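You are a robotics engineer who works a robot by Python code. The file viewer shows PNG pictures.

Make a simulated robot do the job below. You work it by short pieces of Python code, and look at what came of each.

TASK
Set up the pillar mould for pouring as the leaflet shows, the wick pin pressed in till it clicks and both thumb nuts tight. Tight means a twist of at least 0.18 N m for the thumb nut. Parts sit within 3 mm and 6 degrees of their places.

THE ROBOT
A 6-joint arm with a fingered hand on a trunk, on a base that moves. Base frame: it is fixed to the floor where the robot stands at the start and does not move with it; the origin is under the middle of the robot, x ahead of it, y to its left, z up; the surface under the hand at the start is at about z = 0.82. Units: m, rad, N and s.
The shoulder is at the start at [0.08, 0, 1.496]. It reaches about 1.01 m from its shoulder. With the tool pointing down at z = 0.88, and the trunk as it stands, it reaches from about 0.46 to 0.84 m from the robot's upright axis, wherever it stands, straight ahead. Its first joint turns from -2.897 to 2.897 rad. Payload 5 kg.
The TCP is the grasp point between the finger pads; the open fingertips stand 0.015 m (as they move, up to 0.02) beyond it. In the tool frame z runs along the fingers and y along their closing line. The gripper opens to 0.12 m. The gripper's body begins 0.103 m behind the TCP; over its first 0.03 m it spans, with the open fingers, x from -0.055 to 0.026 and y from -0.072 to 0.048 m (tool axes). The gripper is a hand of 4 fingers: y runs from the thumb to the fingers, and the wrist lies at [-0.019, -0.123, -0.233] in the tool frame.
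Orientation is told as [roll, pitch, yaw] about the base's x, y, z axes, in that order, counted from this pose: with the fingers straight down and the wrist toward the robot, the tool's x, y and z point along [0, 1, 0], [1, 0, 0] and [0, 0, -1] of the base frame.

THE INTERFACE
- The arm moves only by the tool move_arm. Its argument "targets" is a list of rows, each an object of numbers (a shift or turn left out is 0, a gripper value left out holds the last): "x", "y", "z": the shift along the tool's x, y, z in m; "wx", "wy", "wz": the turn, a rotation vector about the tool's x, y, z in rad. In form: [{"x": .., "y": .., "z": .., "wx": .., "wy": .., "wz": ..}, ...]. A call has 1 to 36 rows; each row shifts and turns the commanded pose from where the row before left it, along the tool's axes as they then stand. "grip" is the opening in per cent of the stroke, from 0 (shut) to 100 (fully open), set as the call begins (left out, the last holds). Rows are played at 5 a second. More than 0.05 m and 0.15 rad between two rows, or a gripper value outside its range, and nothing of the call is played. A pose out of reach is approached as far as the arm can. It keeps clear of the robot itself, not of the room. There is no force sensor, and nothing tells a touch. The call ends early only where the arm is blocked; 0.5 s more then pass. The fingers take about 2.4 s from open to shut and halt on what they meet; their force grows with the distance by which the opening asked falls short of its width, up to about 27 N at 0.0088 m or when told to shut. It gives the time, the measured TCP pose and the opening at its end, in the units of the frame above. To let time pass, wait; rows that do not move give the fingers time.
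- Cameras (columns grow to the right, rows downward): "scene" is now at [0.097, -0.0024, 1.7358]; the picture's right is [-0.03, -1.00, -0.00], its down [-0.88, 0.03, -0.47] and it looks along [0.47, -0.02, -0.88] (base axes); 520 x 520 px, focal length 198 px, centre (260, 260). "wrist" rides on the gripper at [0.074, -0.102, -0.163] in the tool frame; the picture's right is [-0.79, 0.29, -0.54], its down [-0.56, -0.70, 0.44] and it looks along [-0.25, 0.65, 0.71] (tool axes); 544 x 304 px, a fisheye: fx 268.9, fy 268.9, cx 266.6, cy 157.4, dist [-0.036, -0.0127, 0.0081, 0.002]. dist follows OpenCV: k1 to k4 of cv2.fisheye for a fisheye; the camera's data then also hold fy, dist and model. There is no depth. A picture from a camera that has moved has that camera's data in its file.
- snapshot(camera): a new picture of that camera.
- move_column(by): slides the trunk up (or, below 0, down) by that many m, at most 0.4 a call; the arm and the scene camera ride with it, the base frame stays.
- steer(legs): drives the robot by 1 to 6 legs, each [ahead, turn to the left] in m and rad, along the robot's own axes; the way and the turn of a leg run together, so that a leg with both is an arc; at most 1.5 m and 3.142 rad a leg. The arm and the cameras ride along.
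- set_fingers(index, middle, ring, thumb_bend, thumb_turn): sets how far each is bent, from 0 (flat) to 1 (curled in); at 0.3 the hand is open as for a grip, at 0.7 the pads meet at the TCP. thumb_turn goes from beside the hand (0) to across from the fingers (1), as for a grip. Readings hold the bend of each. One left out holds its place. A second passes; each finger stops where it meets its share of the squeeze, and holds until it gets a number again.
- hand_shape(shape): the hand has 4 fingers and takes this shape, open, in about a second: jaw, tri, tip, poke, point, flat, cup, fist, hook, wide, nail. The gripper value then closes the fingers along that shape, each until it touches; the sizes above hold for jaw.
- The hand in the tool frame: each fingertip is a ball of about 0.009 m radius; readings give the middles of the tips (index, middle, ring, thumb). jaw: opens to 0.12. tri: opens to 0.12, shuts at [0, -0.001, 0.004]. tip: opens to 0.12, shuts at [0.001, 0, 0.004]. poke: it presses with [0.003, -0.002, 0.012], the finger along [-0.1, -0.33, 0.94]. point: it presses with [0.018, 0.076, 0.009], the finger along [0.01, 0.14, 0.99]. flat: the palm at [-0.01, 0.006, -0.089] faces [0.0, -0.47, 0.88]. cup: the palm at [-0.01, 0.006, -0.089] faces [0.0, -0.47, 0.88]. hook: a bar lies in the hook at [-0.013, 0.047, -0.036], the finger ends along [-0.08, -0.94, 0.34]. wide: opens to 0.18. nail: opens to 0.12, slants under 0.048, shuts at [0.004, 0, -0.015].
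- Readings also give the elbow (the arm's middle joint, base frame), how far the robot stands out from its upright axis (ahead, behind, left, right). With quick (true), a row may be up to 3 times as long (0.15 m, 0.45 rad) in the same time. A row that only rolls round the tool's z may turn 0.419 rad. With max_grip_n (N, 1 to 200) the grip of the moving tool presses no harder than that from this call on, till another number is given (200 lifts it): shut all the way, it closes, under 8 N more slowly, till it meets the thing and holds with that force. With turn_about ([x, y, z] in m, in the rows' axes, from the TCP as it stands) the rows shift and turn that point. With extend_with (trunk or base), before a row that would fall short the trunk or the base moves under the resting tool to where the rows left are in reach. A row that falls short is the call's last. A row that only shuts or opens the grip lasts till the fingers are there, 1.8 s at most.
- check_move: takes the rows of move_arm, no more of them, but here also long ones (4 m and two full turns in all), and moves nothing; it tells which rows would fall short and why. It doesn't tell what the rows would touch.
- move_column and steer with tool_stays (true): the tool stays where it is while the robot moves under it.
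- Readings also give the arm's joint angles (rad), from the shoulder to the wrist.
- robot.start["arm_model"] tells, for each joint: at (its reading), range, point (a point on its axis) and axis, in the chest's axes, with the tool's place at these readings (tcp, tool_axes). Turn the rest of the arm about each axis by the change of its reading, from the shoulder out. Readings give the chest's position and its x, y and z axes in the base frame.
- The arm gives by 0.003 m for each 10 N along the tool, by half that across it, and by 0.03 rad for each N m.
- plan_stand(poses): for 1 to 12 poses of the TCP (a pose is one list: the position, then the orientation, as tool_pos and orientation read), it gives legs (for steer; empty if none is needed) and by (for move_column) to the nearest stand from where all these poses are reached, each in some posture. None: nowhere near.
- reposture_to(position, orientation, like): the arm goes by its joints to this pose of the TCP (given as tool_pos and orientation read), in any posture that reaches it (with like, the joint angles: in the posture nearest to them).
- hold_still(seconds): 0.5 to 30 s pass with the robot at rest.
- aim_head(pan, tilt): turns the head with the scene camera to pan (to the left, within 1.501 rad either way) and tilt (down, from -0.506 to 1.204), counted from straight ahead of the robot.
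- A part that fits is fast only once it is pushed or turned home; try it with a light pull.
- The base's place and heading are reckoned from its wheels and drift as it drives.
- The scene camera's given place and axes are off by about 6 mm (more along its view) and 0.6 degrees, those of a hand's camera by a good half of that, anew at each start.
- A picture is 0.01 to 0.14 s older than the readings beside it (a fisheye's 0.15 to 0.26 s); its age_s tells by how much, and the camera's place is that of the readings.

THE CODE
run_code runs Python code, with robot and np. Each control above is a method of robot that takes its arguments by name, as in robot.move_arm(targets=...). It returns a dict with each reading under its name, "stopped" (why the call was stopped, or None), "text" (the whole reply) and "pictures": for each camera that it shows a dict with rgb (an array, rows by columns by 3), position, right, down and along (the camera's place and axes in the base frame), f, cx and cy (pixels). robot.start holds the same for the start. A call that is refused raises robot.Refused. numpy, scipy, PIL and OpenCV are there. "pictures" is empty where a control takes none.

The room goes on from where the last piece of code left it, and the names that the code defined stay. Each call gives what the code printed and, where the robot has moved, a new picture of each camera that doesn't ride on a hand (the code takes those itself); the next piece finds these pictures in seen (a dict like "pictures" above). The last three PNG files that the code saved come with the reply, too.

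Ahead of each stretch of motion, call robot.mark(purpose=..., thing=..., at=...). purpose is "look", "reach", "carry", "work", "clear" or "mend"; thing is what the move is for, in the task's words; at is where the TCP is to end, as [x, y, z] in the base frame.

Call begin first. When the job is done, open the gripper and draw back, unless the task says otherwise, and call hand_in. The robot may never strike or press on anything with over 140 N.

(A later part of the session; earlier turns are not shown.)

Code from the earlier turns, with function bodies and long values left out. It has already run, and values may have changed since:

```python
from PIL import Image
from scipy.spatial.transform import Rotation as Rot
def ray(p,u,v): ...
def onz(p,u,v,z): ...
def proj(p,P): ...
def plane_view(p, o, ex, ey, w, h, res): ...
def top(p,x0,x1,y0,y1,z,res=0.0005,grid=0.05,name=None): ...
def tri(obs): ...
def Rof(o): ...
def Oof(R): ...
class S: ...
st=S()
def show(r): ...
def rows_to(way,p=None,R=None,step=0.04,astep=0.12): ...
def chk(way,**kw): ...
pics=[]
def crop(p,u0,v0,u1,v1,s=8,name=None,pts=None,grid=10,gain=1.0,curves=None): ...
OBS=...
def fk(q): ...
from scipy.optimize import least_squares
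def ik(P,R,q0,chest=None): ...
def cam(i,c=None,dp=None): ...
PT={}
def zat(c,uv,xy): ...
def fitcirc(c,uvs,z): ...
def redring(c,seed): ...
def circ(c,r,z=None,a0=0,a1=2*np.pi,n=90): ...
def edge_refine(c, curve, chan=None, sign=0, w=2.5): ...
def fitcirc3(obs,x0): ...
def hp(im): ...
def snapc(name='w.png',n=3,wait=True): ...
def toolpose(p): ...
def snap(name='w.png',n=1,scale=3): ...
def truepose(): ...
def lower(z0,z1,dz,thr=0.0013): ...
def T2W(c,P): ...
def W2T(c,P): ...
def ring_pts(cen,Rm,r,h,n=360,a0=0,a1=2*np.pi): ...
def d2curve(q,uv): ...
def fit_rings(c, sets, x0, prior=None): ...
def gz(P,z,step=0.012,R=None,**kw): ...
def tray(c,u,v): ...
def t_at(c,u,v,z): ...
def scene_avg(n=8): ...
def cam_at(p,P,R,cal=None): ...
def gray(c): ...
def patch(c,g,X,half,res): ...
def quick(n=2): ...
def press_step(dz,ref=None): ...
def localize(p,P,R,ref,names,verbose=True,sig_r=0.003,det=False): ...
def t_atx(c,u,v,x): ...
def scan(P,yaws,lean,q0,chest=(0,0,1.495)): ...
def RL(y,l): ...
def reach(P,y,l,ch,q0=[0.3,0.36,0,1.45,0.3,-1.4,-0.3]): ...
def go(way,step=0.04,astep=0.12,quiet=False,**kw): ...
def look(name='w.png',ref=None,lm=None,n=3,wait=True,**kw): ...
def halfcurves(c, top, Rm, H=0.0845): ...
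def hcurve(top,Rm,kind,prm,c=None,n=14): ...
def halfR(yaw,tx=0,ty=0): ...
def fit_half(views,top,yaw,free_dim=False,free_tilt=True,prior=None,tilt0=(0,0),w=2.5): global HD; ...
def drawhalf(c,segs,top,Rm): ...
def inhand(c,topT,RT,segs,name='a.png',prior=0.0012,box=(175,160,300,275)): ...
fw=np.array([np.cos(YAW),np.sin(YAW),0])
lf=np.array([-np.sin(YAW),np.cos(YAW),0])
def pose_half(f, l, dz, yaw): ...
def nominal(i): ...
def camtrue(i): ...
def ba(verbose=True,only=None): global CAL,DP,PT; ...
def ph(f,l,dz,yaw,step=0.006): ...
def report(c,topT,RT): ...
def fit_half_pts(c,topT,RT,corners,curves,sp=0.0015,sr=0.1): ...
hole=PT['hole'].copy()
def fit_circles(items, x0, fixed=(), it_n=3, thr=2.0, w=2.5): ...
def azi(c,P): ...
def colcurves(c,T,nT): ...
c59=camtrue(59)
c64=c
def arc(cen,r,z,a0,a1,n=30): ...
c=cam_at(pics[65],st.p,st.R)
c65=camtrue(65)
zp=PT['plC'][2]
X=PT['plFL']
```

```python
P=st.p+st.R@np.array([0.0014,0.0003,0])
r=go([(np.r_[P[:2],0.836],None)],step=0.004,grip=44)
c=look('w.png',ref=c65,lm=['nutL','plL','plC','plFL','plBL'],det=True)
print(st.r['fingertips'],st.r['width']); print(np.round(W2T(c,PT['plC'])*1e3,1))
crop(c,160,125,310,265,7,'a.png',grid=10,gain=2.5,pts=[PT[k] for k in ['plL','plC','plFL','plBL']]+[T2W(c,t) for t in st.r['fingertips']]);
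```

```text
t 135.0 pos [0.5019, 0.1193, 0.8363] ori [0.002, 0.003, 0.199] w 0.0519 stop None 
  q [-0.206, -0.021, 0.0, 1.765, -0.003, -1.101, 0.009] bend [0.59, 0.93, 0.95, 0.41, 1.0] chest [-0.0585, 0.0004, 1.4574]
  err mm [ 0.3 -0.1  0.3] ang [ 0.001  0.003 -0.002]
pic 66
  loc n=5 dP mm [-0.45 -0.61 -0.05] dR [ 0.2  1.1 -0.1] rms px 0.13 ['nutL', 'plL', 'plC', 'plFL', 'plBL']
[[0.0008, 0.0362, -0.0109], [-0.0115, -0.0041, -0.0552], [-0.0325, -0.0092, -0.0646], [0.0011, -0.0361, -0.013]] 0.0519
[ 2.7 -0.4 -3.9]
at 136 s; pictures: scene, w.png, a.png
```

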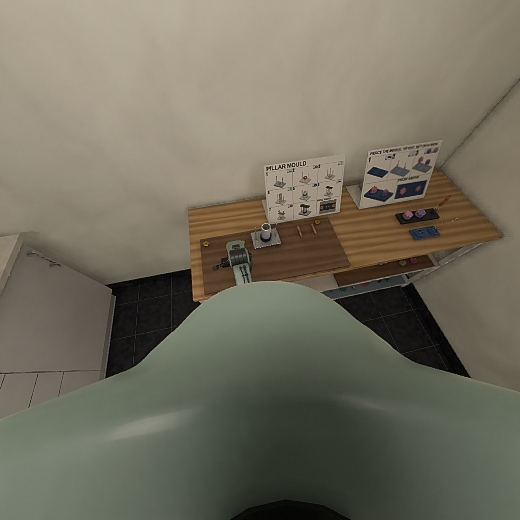

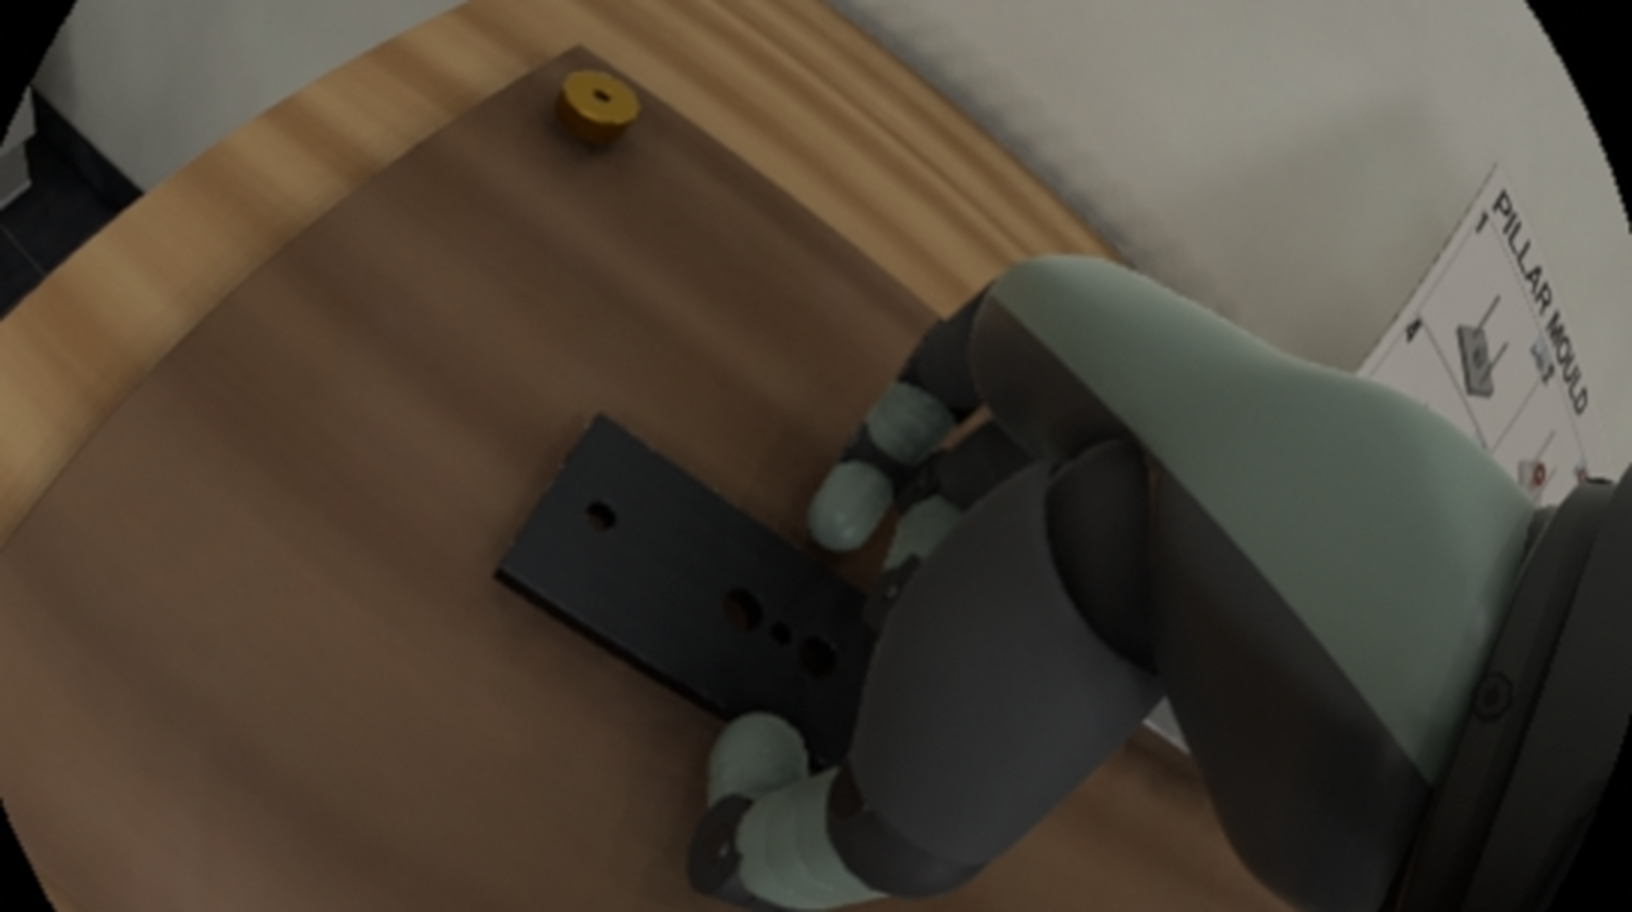

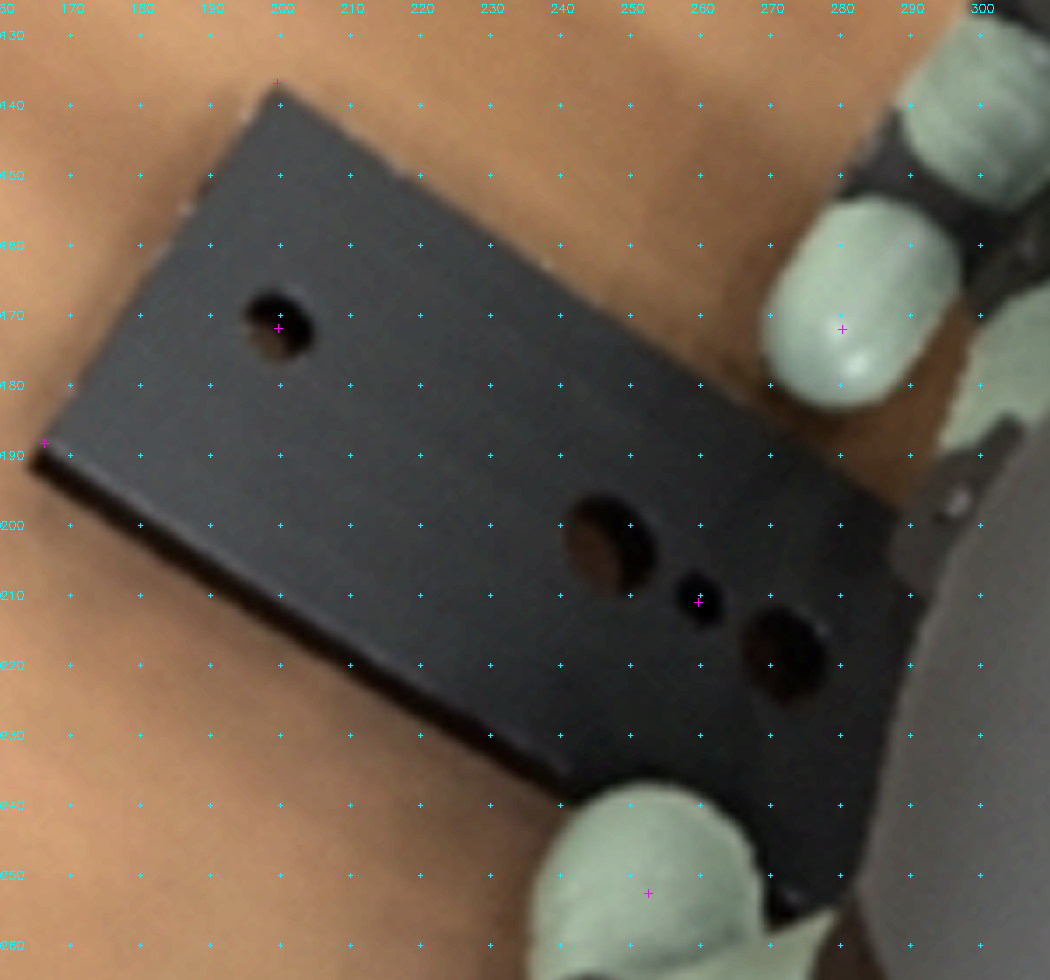

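```python
r=go([(np.r_[st.p[:2],0.8298],None)],step=0.0032)
r=go([(np.r_[st.p[:2],0.8283],None),(np.r_[st.p[:2],0.8283],None),(np.r_[st.p[:2],0.8283],None),(np.r_[st.p[:2],0.8283],None)],grip=0,max_grip_n=6)
c=look('w.png',ref=c65,lm=['nutL','plL','plC','plFL','plBL'],det=True)
print(st.r['fingertips'],st.r['width']); print(np.round(W2T(c,PT['plC'])*1e3,1))
crop(c,160,125,310,265,7,'a.png',grid=10,gain=2.5,pts=[PT[k] for k in ['plL','plC','plFL','plBL']]+[T2W(c,t) for t in st.r['fingertips']]);
```

```text
t 136.2 pos [0.4997, 0.1215, 0.832] ori [0.002, 0.0, 0.199] w 0.0518 stop None 
  q [-0.209, -0.024, 0.0, 1.751, -0.007, -1.082, 0.012] bend [0.59, 0.93, 0.95, 0.41, 1.0] chest [-0.0588, 0.0003, 1.4575]
  err mm [-1.9  2.1  2.2] ang [ 0.002  0.    -0.002]
t 137.4 pos [0.5008, 0.121, 0.8289] ori [0.002, 0.003, 0.199] w 0.0434 stop None 
  q [-0.208, -0.023, 0.0, 1.744, -0.005, -1.079, 0.012] bend [0.66, 0.97, 0.98, 0.45, 1.0] chest [-0.0587, 0.0002, 1.4574]
  err mm [-0.8  1.6  0.6] ang [ 0.001  0.003 -0.002]
pic 67
  loc n=5 dP mm [-0.96 -0.01  0.11] dR [ 1.7  1.1 -1.1] rms px 0.22 ['nutL', 'plL', 'plC', 'plFL', 'plBL']
[[0.0035, 0.031, -0.0145], [-0.0111, -0.0041, -0.0661], [-0.0326, -0.0069, -0.0742], [0.0031, -0.0318, -0.0161]] 0.0432
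[  2.   -0.1 -11.4]
at 138 s; pictures: scene, w.png, a.png
```

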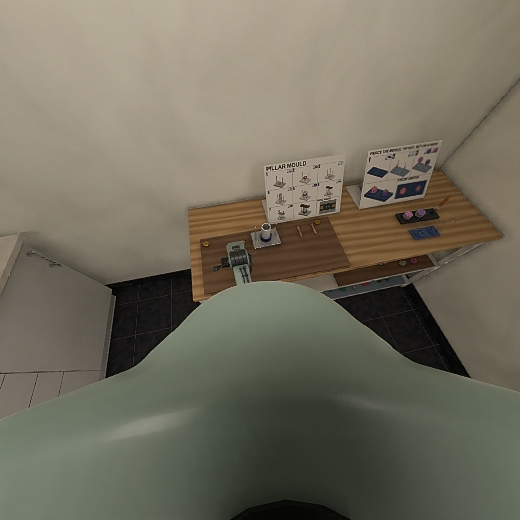

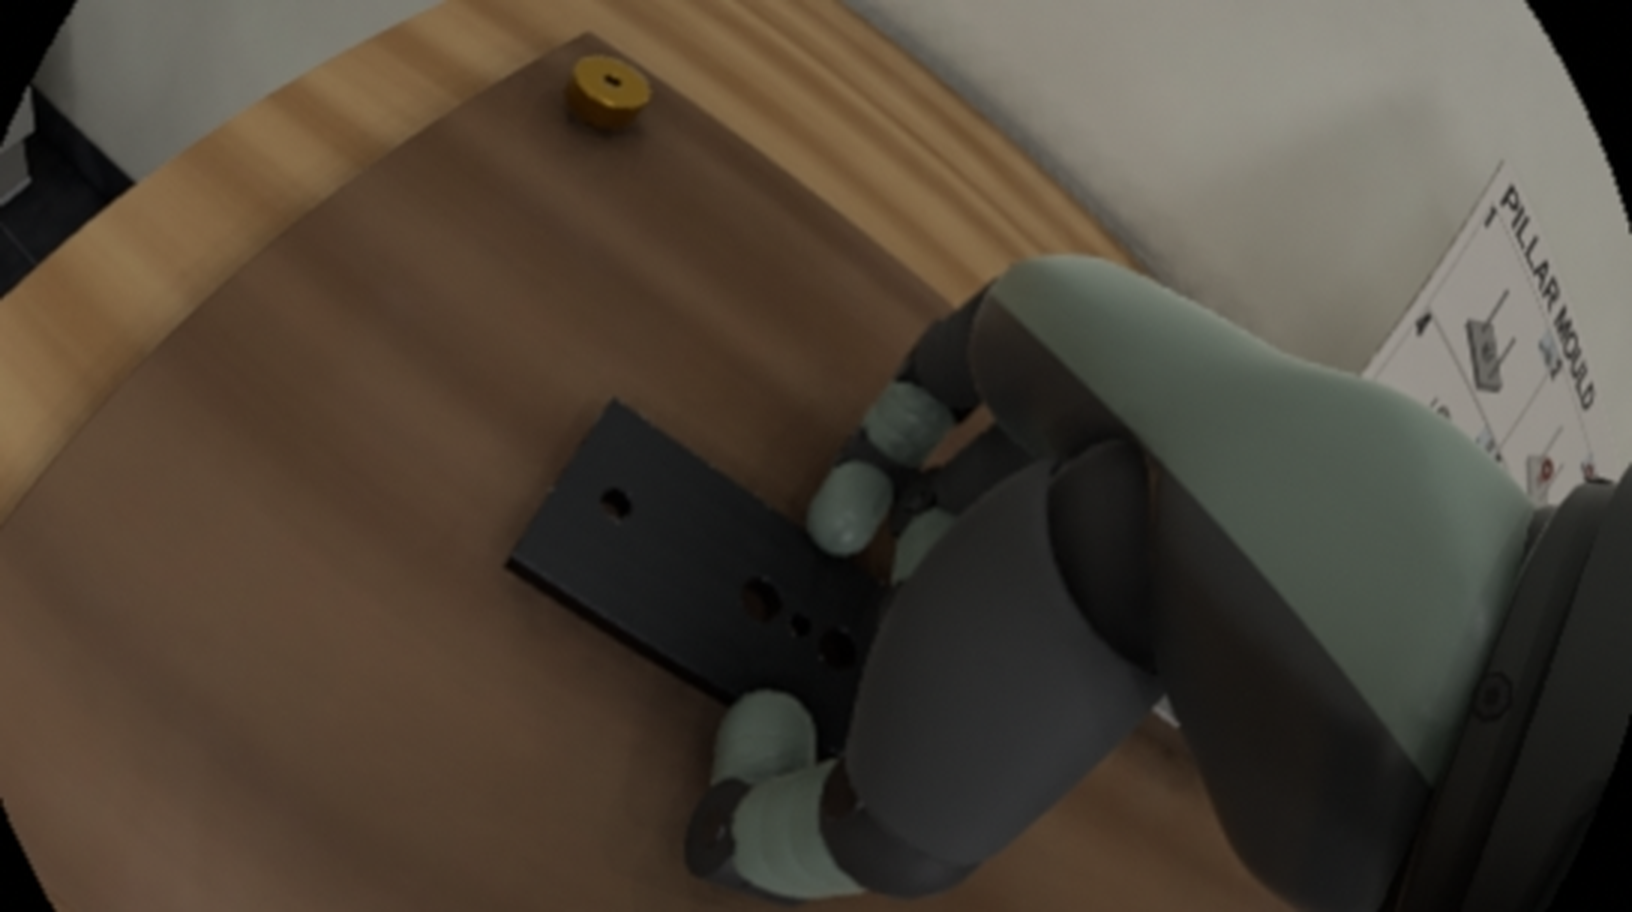

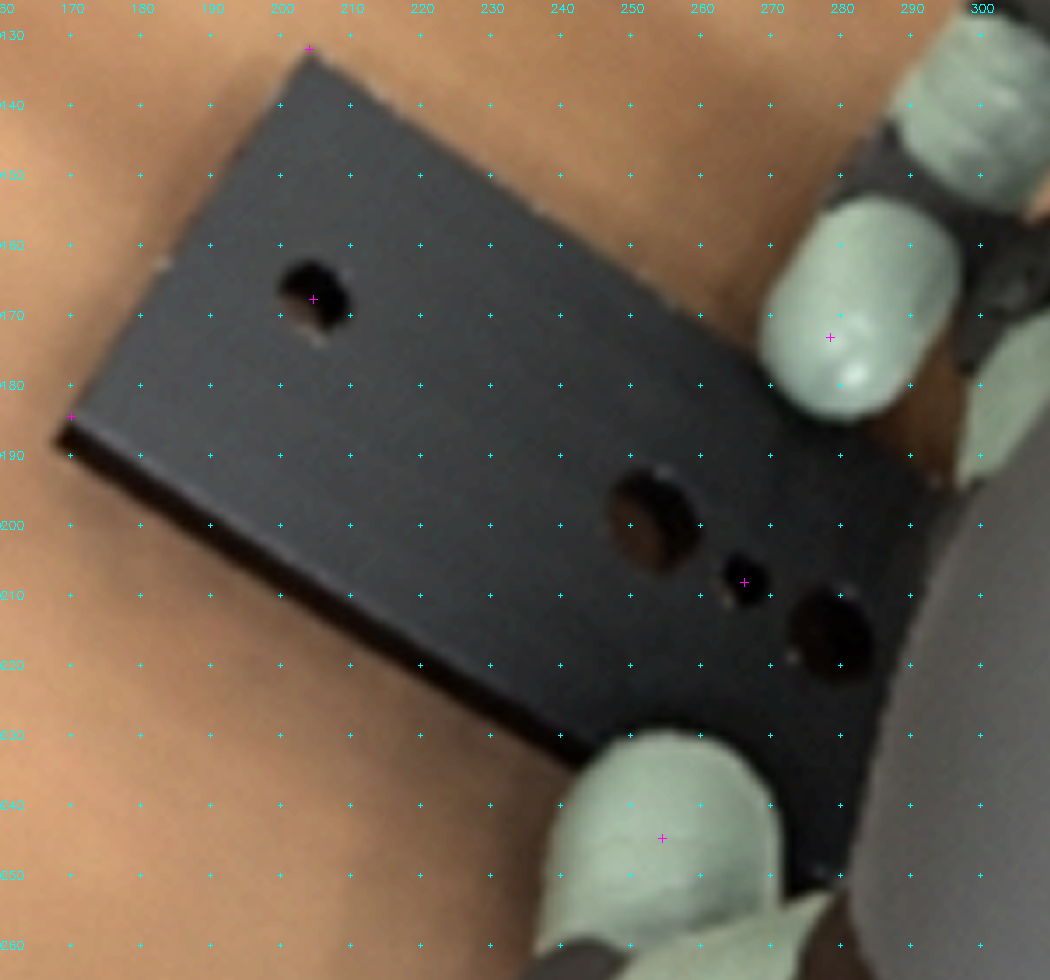

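```python
c67=c
plT={k:W2T(c67,PT[k]) for k in ['plL','plC','plFL','plBL','plR']}
robot.mark(purpose='carry',thing='top plate',at=[float(hole[0]),float(hole[1]),0.935])
r=go([(np.r_[st.p[:2],0.8443],None)],step=0.008)
c=look('w.png')
print(st.r['fingertips'],st.r['width'])
crop(c,160,125,310,265,7,'a.png',grid=10,gain=2.5,pts=[T2W(c,plT[k]) for k in plT]+[T2W(c,t) for t in st.r['fingertips']]);
```

```text
t 138.7 pos [0.5025, 0.1203, 0.8447] ori [0.002, 0.003, 0.199] w 0.043 stop None 
  q [-0.208, -0.019, 0.0, 1.787, -0.005, -1.126, 0.01] bend [0.65, 1.0, 1.0, 0.47, 1.0] chest [-0.0584, 0.0003, 1.4574]
  err mm [0.9 0.9 0.4] ang [ 0.001  0.003 -0.002]
pic 68
[[0.0029, 0.0308, -0.0142], [-0.0119, -0.0034, -0.0687], [-0.0336, -0.005, -0.0766], [0.0036, -0.0313, -0.0166]] 0.0426
at 139 s; pictures: scene, w.png, a.png
```

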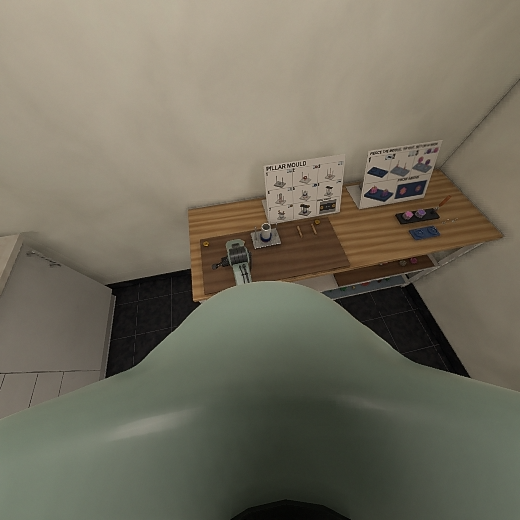

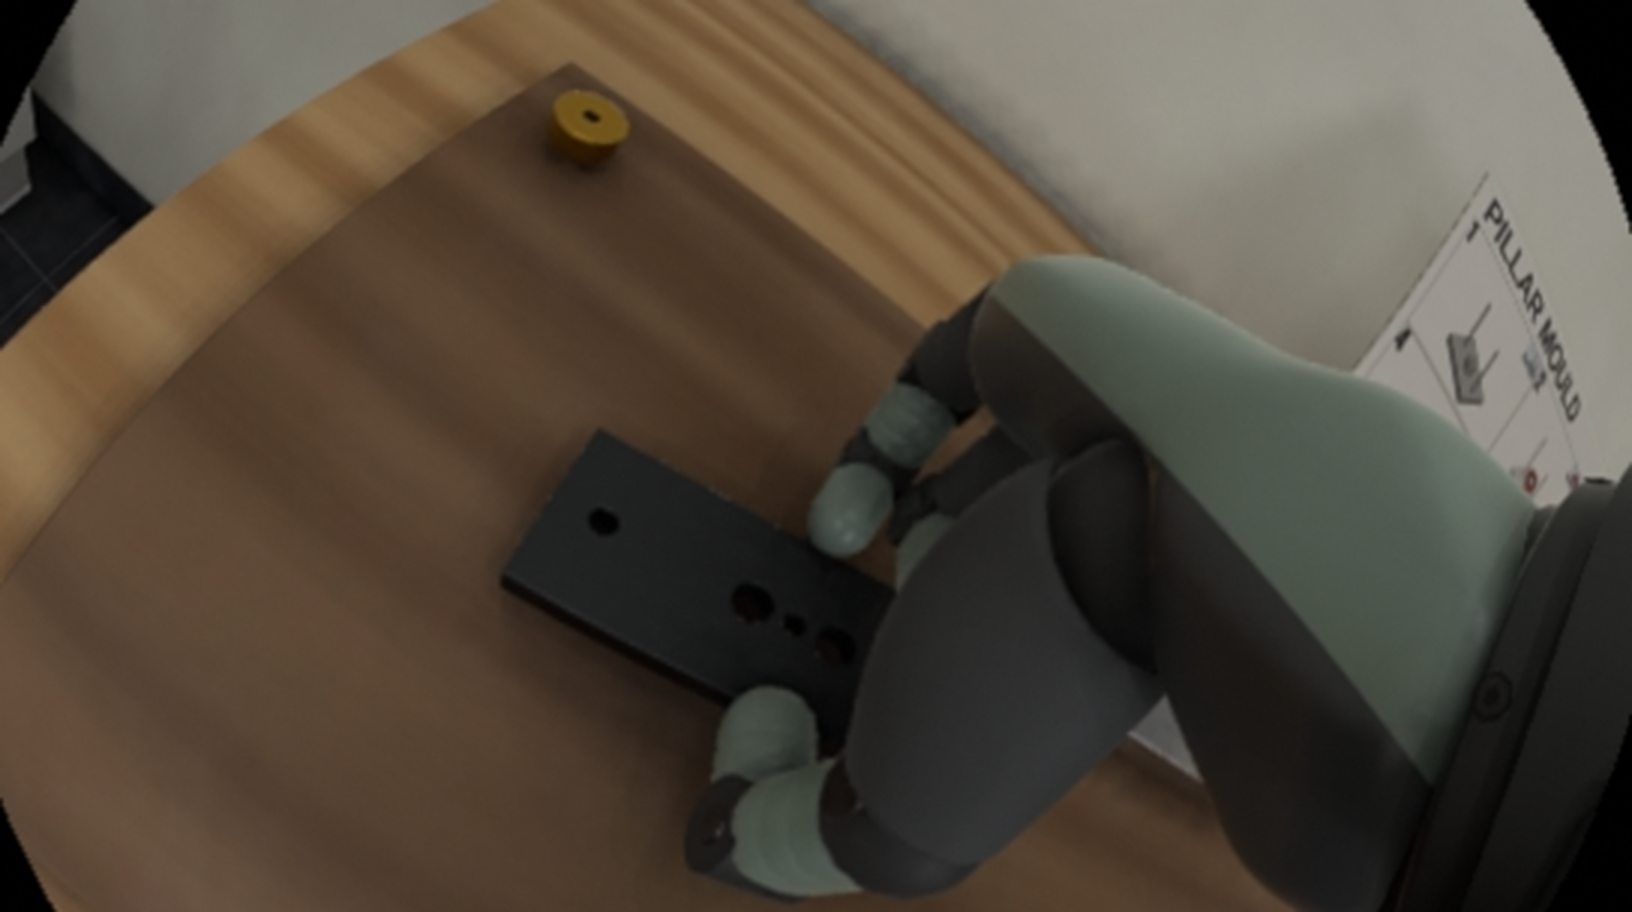

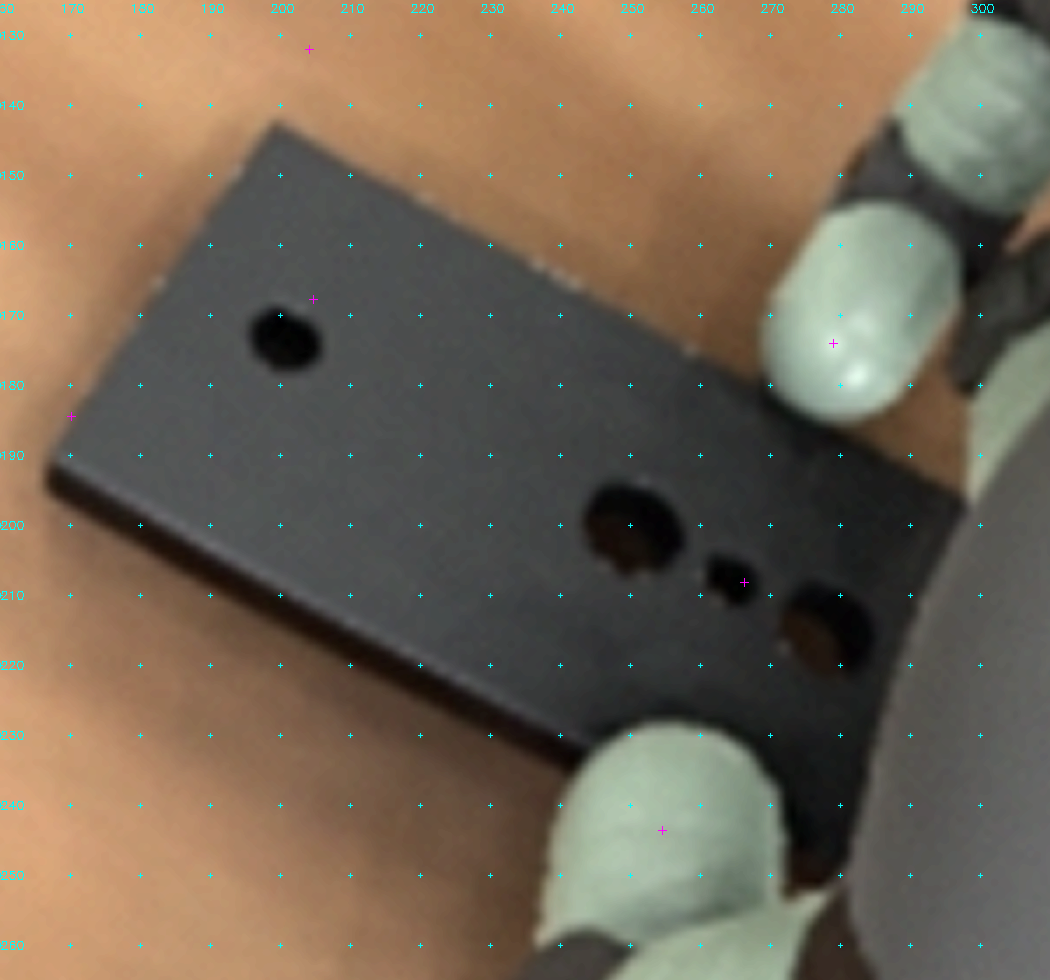

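```python
pourd=np.linalg.norm((onz(c67,253.3,199.4,zp)-onz(c67,278.8,215.7,zp))[:2])/2; print(pourd)
PM={'C':(0,0,0),'L':(0,0.0521,0),'R':(0,-0.0521,0),'pL':(0,pourd,0),'pR':(0,-pourd,0),'BL':(0.0247,0.0657,0),'FL':(-0.0247,0.0657,0),'BR':(0.0247,-0.0657,0),'FR':(-0.0247,-0.0657,0),'FLb':(-0.0247,0.0657,-0.0063)}
def plR_(x): return Rot.from_rotvec([0,0,x[5]]).as_matrix()@Rot.from_rotvec([x[3],x[4],0]).as_matrix()
def plW(x,P): return x[:3]+np.asarray(P)@plR_(x).T
def edgeP(k,n=200):
    t=np.linspace(-1,1,n)
    if k=='B': return np.stack([0.0247+0*t,0.0657*t,0*t],1)
    if k=='F': return np.stack([-0.0247+0*t,0.0657*t,0*t],1)
    if k=='Fb': return np.stack([-0.0247+0*t,0.0657*t,0*t-0.0063],1)
    if k=='Lf': return np.stack([0.0247*t,0.0657+0*t,0*t],1)
def fit_plate(c,pts,edges={},x0=None,prior=None):
    def f(x):
        res=[(proj(c,plW(x,PM[k]))-uv)/0.35 for k,uv in pts.items()]+[d2curve(proj(c,plW(x,edgeP(k,1500))),np.array(uv))/0.4 for k,uv in edges.items()]
        if prior: res.append(np.atleast_1d(prior(x)))
        return np.concatenate(res)
    s=least_squares(f,x0,loss='soft_l1',x_scale=[1e-3]*3+[0.02]*3)
    print('plate',np.round(s.x,4),'rms %.2f'%(np.std(s.fun)*0.35),'sd',np.round(np.sqrt(np.diag(np.linalg.inv(s.jac.T@s.jac))),4),'inhand',np.round(W2T(c,s.x[:3])*1e3,1))
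    return s.x
def plcurves(x):
    o=[plW(x,edgeP(k,40)) for k in ('B','F','Fb','Lf')]
    for k,r in (('C',0.003),('L',0.0038),('R',0.0038),('pL',0.0055),('pR',0.0055)): o.append(plW(x,circ(np.array(PM[k],float),r,n=30)))
    return o
x67=fit_plate(c67,dict(BL=(204.2,131.9),FL=(170,184.3),L=(204.8,167.5),C=(266.4,208),pL=(253.3,199.4),pR=(278.8,215.7)),x0=np.r_[PT['plC'],0,0,0.2])
c68=c
x68=fit_plate(c68,dict(BL=(199.6,142.3),FL=(167.3,190.2),L=(200.7,173.4),C=(264.5,207.8),pL=(250.3,200.3),pR=(278,215)),dict(B=[(298,197.5),(230,159.3)],F=[(243,231.3)]),x0=np.r_[PT['plC']+[0,0,0.012],0,0,0.2])
for k in ['BL','FL','BR','FR']: print(k,np.round(plW(x68,PM[k]),4))
crop(c68,160,125,310,265,7,'a.png',grid=10,gain=2.5,curves=plcurves(x68));
```

```text
0.011585945482983431
plate [ 0.5002  0.1215  0.8401 -0.0056 -0.0071  0.1989] rms 0.07 sd [0.0004 0.0001 0.0005 0.0123 0.0168 0.0065] inhand [  2.2   0.  -11.7]
plate [ 0.5025  0.1216  0.8523 -0.1842  0.0373  0.1829] rms 0.29 sd [0.0004 0.0002 0.0006 0.015  0.0148 0.0078] inhand [ 2.   1.3 -8. ]
BL [0.5148 0.1895 0.8393]
FL [0.4663 0.1806 0.8412]
BR [0.5388 0.0625 0.8634]
FR [0.4902 0.0537 0.8652]
at 139 s; pictures: a.png
```

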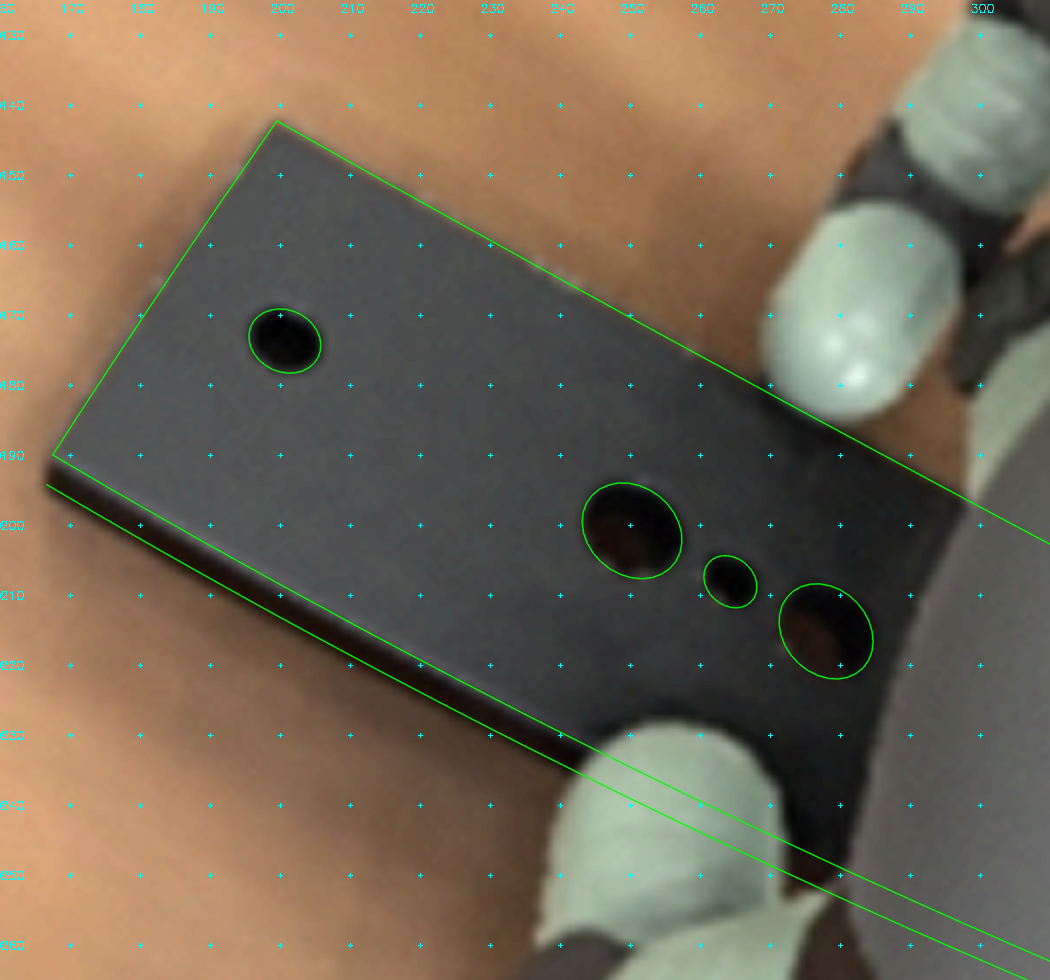

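```python
hb=PT['pinb']
xh=fit_circles([(c64,lambda x:arc(x,x[3],x[2],0,6.2),(1,0.5,0)),(c59,lambda x:arc(x,x[3],x[2],0,6.2),(1,0.5,0))],[hb[0],hb[1],hb[2],0.0105],fixed=(2,))
a=crop(c64,95,130,145,180,12,None,grid=10,gain=1.6,curves=[arc(xh,xh[3],xh[2],0,6.3),arc(xh,xh[3],0.8335,1.5,4.5)])
Image.fromarray(a).save('a.png')
print((hb-PT['cFL'])@lf,(hb-PT['pLt'])@lf,(hb-PT['pLt'])@fw)
```

```text
[0.6023 0.0829 0.8453 0.0112] rms 0.13 64
0.05169443475554645 0.06925100750167187 0.0022841396189549933
at 139 s; pictures: a.png
```

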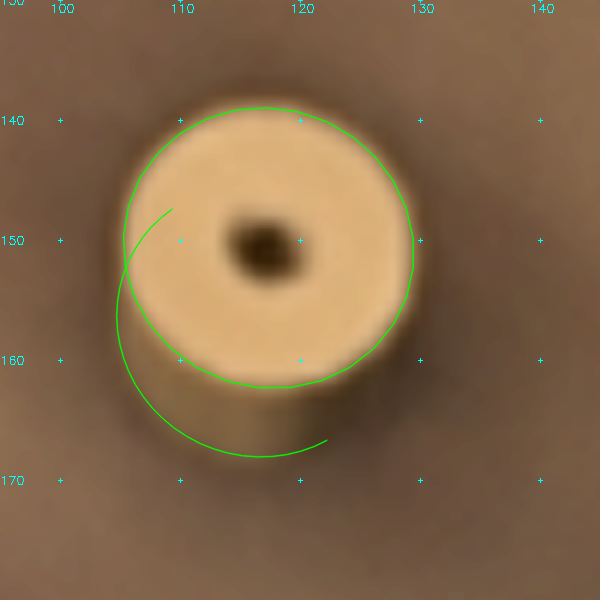

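```python
pc=np.r_[xh[:2],0]+0.0252*lf
d=pc-x68[:3]; d[2]=0
P=st.p+d
robot.mark(purpose='mend',thing='top plate',at=[float(P[0]),float(P[1]),0.8418])
r=go([(np.r_[st.p[:2]+0.1*d[:2],0.8458],None),(np.r_[P[:2],0.8465],None,0.011)])
c=look('w.png',ref=c64,lm=['nutL','cBL','cFL'],det=True)
print(st.r['fingertips'],st.r['width'])
xg=x68.copy(); xg[:3]=T2W(c,W2T(c68,x68[:3]))
crop(c,160,125,310,265,7,'a.png',grid=10,gain=2.5,curves=plcurves(xg)+[arc(xh,xh[3],xh[2],0,6.3)]);
```

```text
t 141.4 pos [0.5943, 0.1066, 0.8464] ori [0.002, 0.005, 0.199] w 0.0426 stop None 
  q [-0.134, 0.202, 0.0, 1.522, 0.045, -1.086, -0.072] bend [0.65, 1.0, 1.0, 0.47, 1.0] chest [-0.0583, 0.0004, 1.4574]
  err mm [-2.2  1.2 -0.1] ang [ 0.001  0.005 -0.002]
pic 69
  loc n=1 dP mm [-0.41  0.2  -0.14] dR [-0. -0.  0.] rms px 0.00 ['nutL']
[[0.0021, 0.031, -0.0134], [-0.0119, -0.0034, -0.0687], [-0.0336, -0.005, -0.0766], [0.0036, -0.0313, -0.0166]] 0.0426
at 142 s; pictures: scene, w.png, a.png
```

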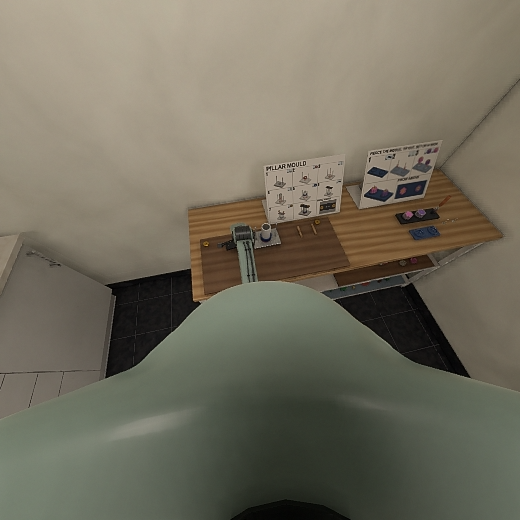

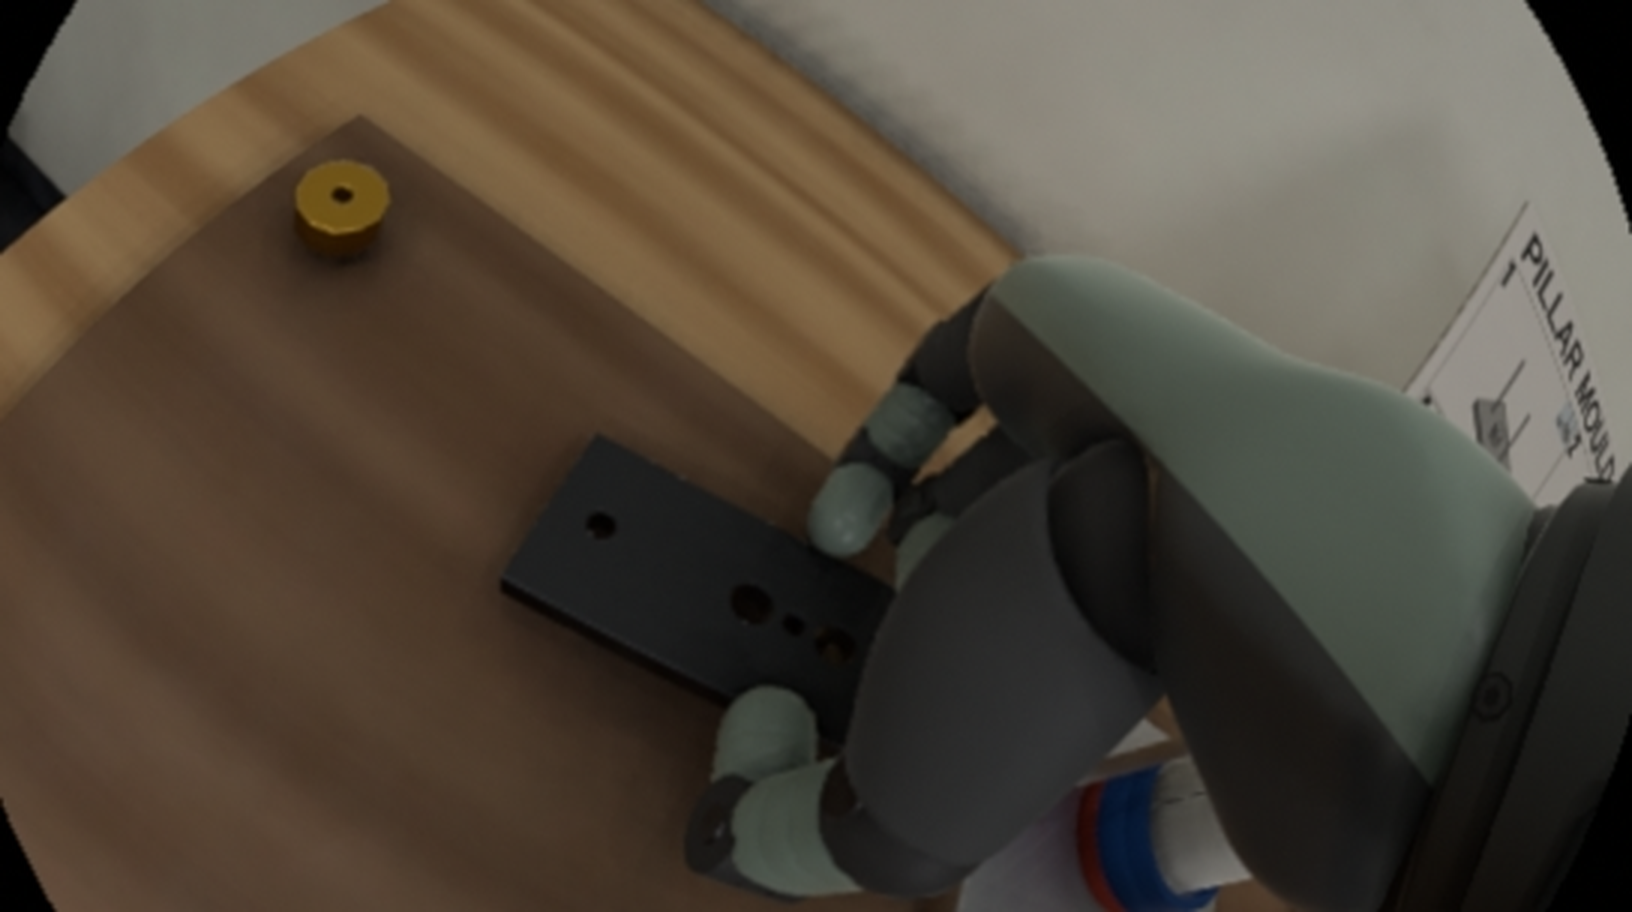

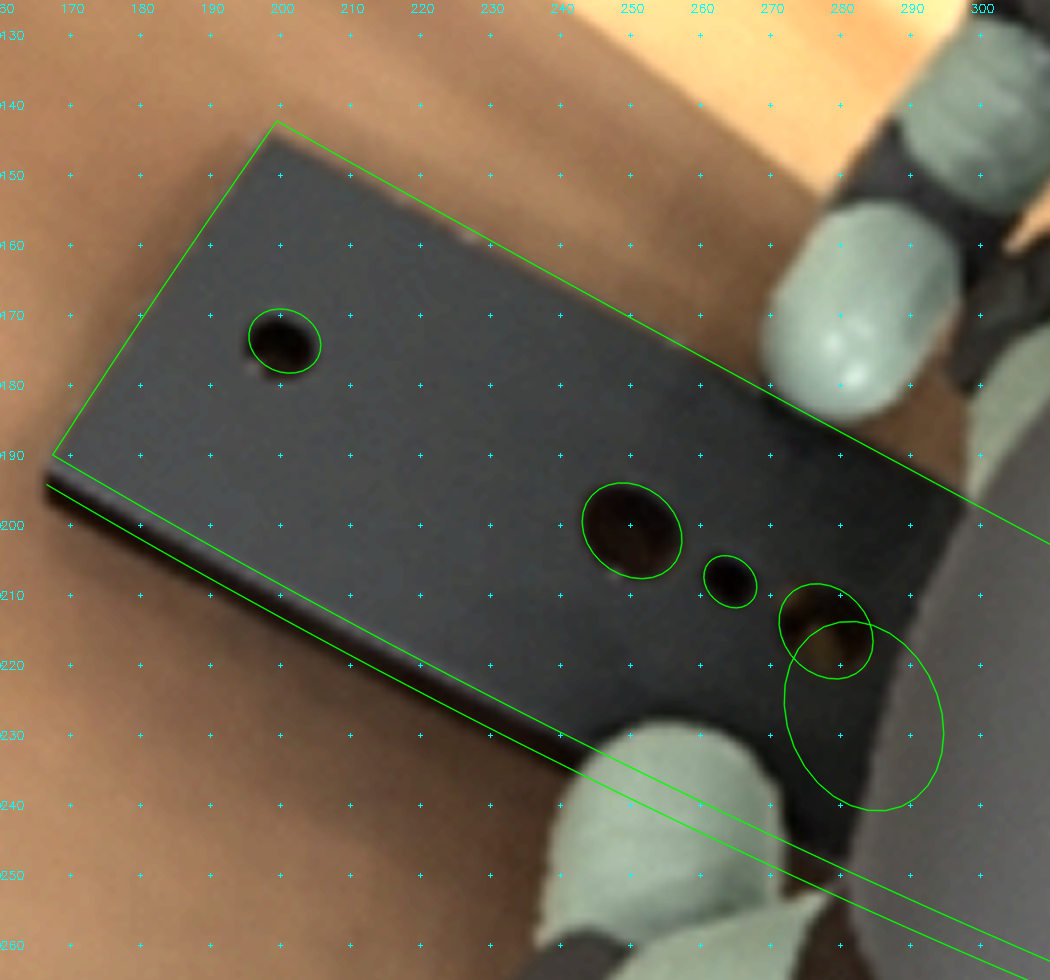

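```python
r=go([(np.r_[st.p[:2]+[0.0008,0],0.8415],None)],step=0.0026)
st.r=robot.move_arm(targets=[{}],grip=52,max_grip_n=200); show(st.r)
c=look('w.png',ref=c64,lm=['nutL','cBL','cFL'],det=True)
print(st.r['fingertips'],st.r['width'])
xg=np.r_[pc[:2],0.8497,-0.149,0,0.19]
crop(c,160,125,310,265,7,'a.png',grid=10,gain=2.5,curves=plcurves(xg)+[arc(xh,xh[3],xh[2],0,6.3)]);
```

```text
t 142.6 pos [0.5962, 0.1057, 0.8428] ori [0.002, 0.001, 0.199] w 0.0427 stop None 
  q [-0.134, 0.204, 0.0, 1.508, 0.045, -1.068, -0.072] bend [0.65, 1.0, 1.0, 0.47, 1.0] chest [-0.0588, 0.0003, 1.4575]
  err mm [-1.1  0.3  1.3] ang [ 0.002  0.001 -0.002]
t 144.2 pos [0.5953, 0.1059, 0.8413] ori [0.002, 0.003, 0.199] w 0.0621 stop None 
  q [-0.134, 0.204, 0.0, 1.506, 0.044, -1.068, -0.072] bend [0.52, 0.93, 0.95, 0.43, 1.0] chest [-0.0585, 0.0004, 1.4574]
pic 70
  loc n=1 dP mm [-0.8   0.37 -0.29] dR [-0.  -0.   0.1] rms px 0.00 ['nutL']
[[-0.0001, 0.0396, -0.003], [-0.0122, -0.0041, -0.0543], [-0.0331, -0.0084, -0.0662], [-0.0002, -0.0411, -0.0038]] 0.0624
at 145 s; pictures: scene, w.png, a.png
```

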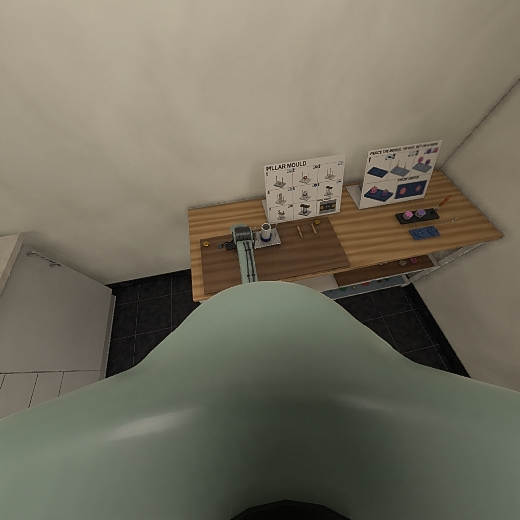

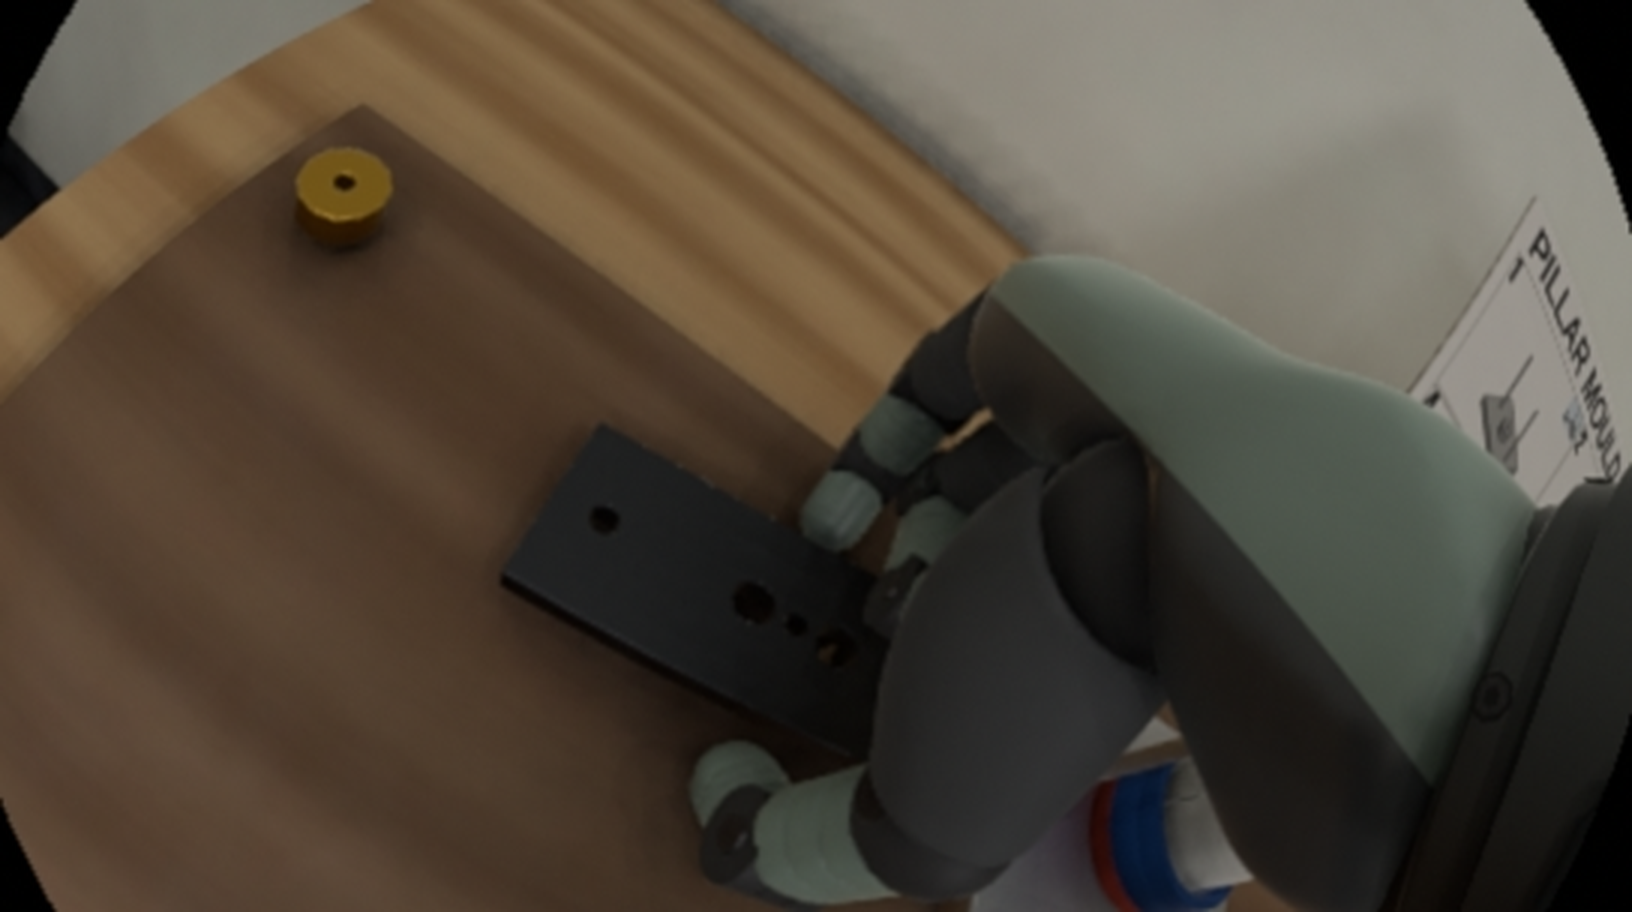

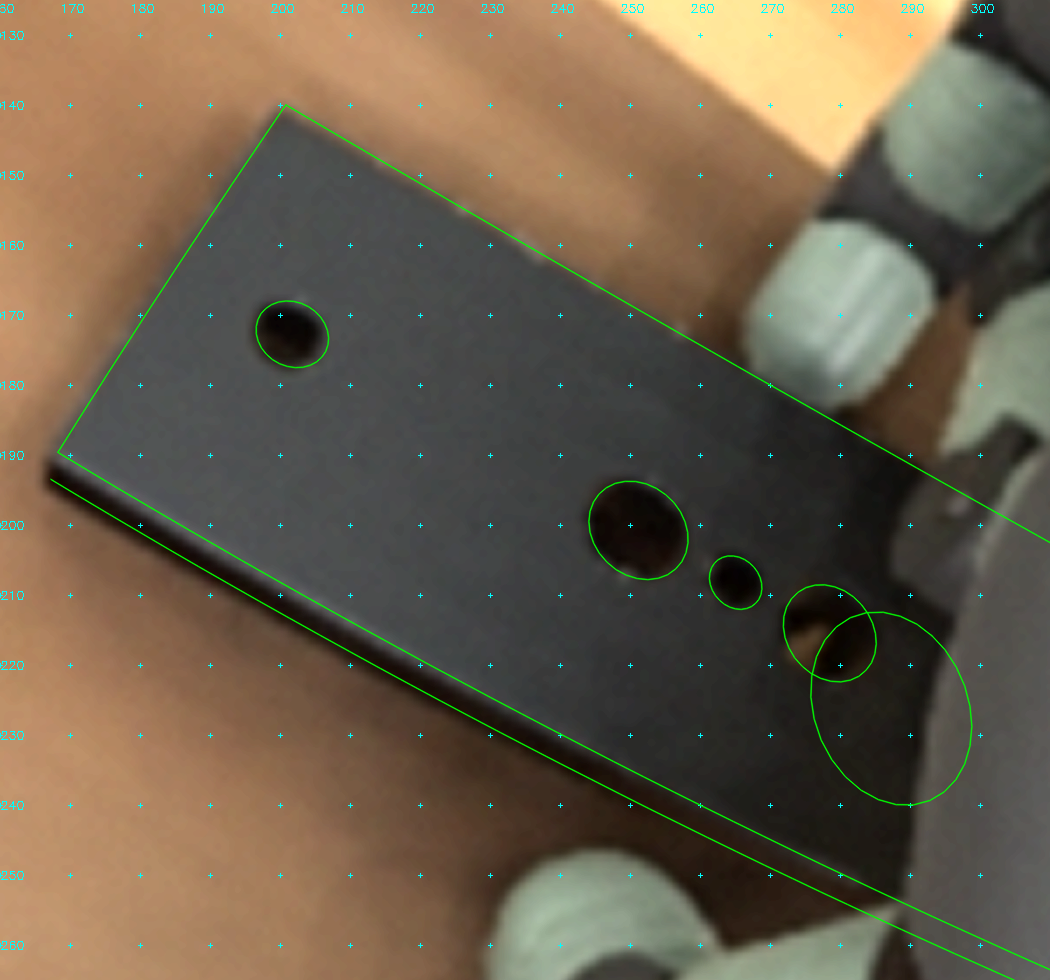

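```python
c70=c
def onmat(x): return [(plW(x,PM['BL'])[2]-0.8398)/0.0005,(plW(x,PM['FL'])[2]-0.8398)/0.0005]
x70=fit_plate(c70,dict(BL=(200.3,140.6),FL=(167.6,189.8),L=(201.3,172.6),C=(265.1,208.1),pL=(251.0,200.7),pR=(278.4,215.6)),dict(B=[(230,157.3),(260,174.3)],F=[(240,230.3),(280,250)]),x0=xg,prior=onmat)
Rg3=plR_(x70)@Rof([0,0,0]); print(Oof(Rg3))
G3=x70[:3]-Rg3@np.array([0,0,0.0003])-(c70['tool_pos']-st.p); print(G3)
up=-Rg3[:,2]
robot.mark(purpose='reach',thing='top plate',at=[float(x) for x in G3])
r=go([(G3+0.023*up,Rg3)],step=0.012,astep=0.06)
st.r=robot.hand_shape(shape='tri'); show(st.r)
r=go([(G3+0.004*up,None)],step=0.004,grip=51,max_grip_n=200)
c=look('w.png',ref=c70,lm=['nutL'],det=True)
print(st.r['fingertips'],st.r['width'])
crop(c,140,125,310,285,6,'a.png',grid=10,gain=2.5,curves=plcurves(x70),pts=[T2W(c,t) for t in st.r['fingertips']]);
```

```text
plate [ 0.5968  0.1078  0.8503 -0.1617  0.001   0.1864] rms 0.14 sd [0.0003 0.0001 0.0006 0.0097 0.0082 0.0053] inhand [ 1.9  0.7 -9.1]
[-0.16173997  0.000996    0.1862981 ]
[0.59756035 0.10744762 0.85092025]
t 145.7 pos [0.5952, 0.1129, 0.8728] ori [-0.163, 0.005, 0.181] w 0.0624 stop None 
  q [-0.237, 0.213, 0.0, 1.587, -0.178, -1.166, 0.019] bend [0.52, 0.93, 0.95, 0.44, 1.0] chest [-0.0586, 0.0006, 1.4574]
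  err mm [-1.7  1.8 -0.8] ang [-0.002  0.004 -0.005]
t 146.6 pos [0.5951, 0.1126, 0.8724] ori [-0.161, 0.006, 0.181] w 0.1131 stop None 
  q [-0.236, 0.213, 0.0, 1.587, -0.176, -1.166, 0.017] bend [0.31, 0.33, 0.95, 0.33, 0.97] chest [-0.0585, 0.0004, 1.4574]
t 148.2 pos [0.5963, 0.1094, 0.8559] ori [-0.161, 0.006, 0.179] w 0.0644 stop None 
  q [-0.229, 0.211, 0.0, 1.536, -0.176, -1.112, 0.019] bend [0.48, 0.49, 0.95, 0.48, 1.0] chest [-0.0585, 0.0004, 1.4574]
  err mm [-1.1  1.3  1. ] ang [-0.     0.005 -0.007]
pic 71
  loc n=1 dP mm [-0.29 -0.04 -0.23] dR [-0.  0.  0.] rms px 0.00 ['nutL']
[[0.0101, 0.0383, 0.0047], [-0.0109, 0.0402, 0.0052], [-0.033, -0.0076, -0.065], [-0.0005, -0.0397, 0.0043]] 0.0606
at 149 s; pictures: scene, w.png, a.png
```

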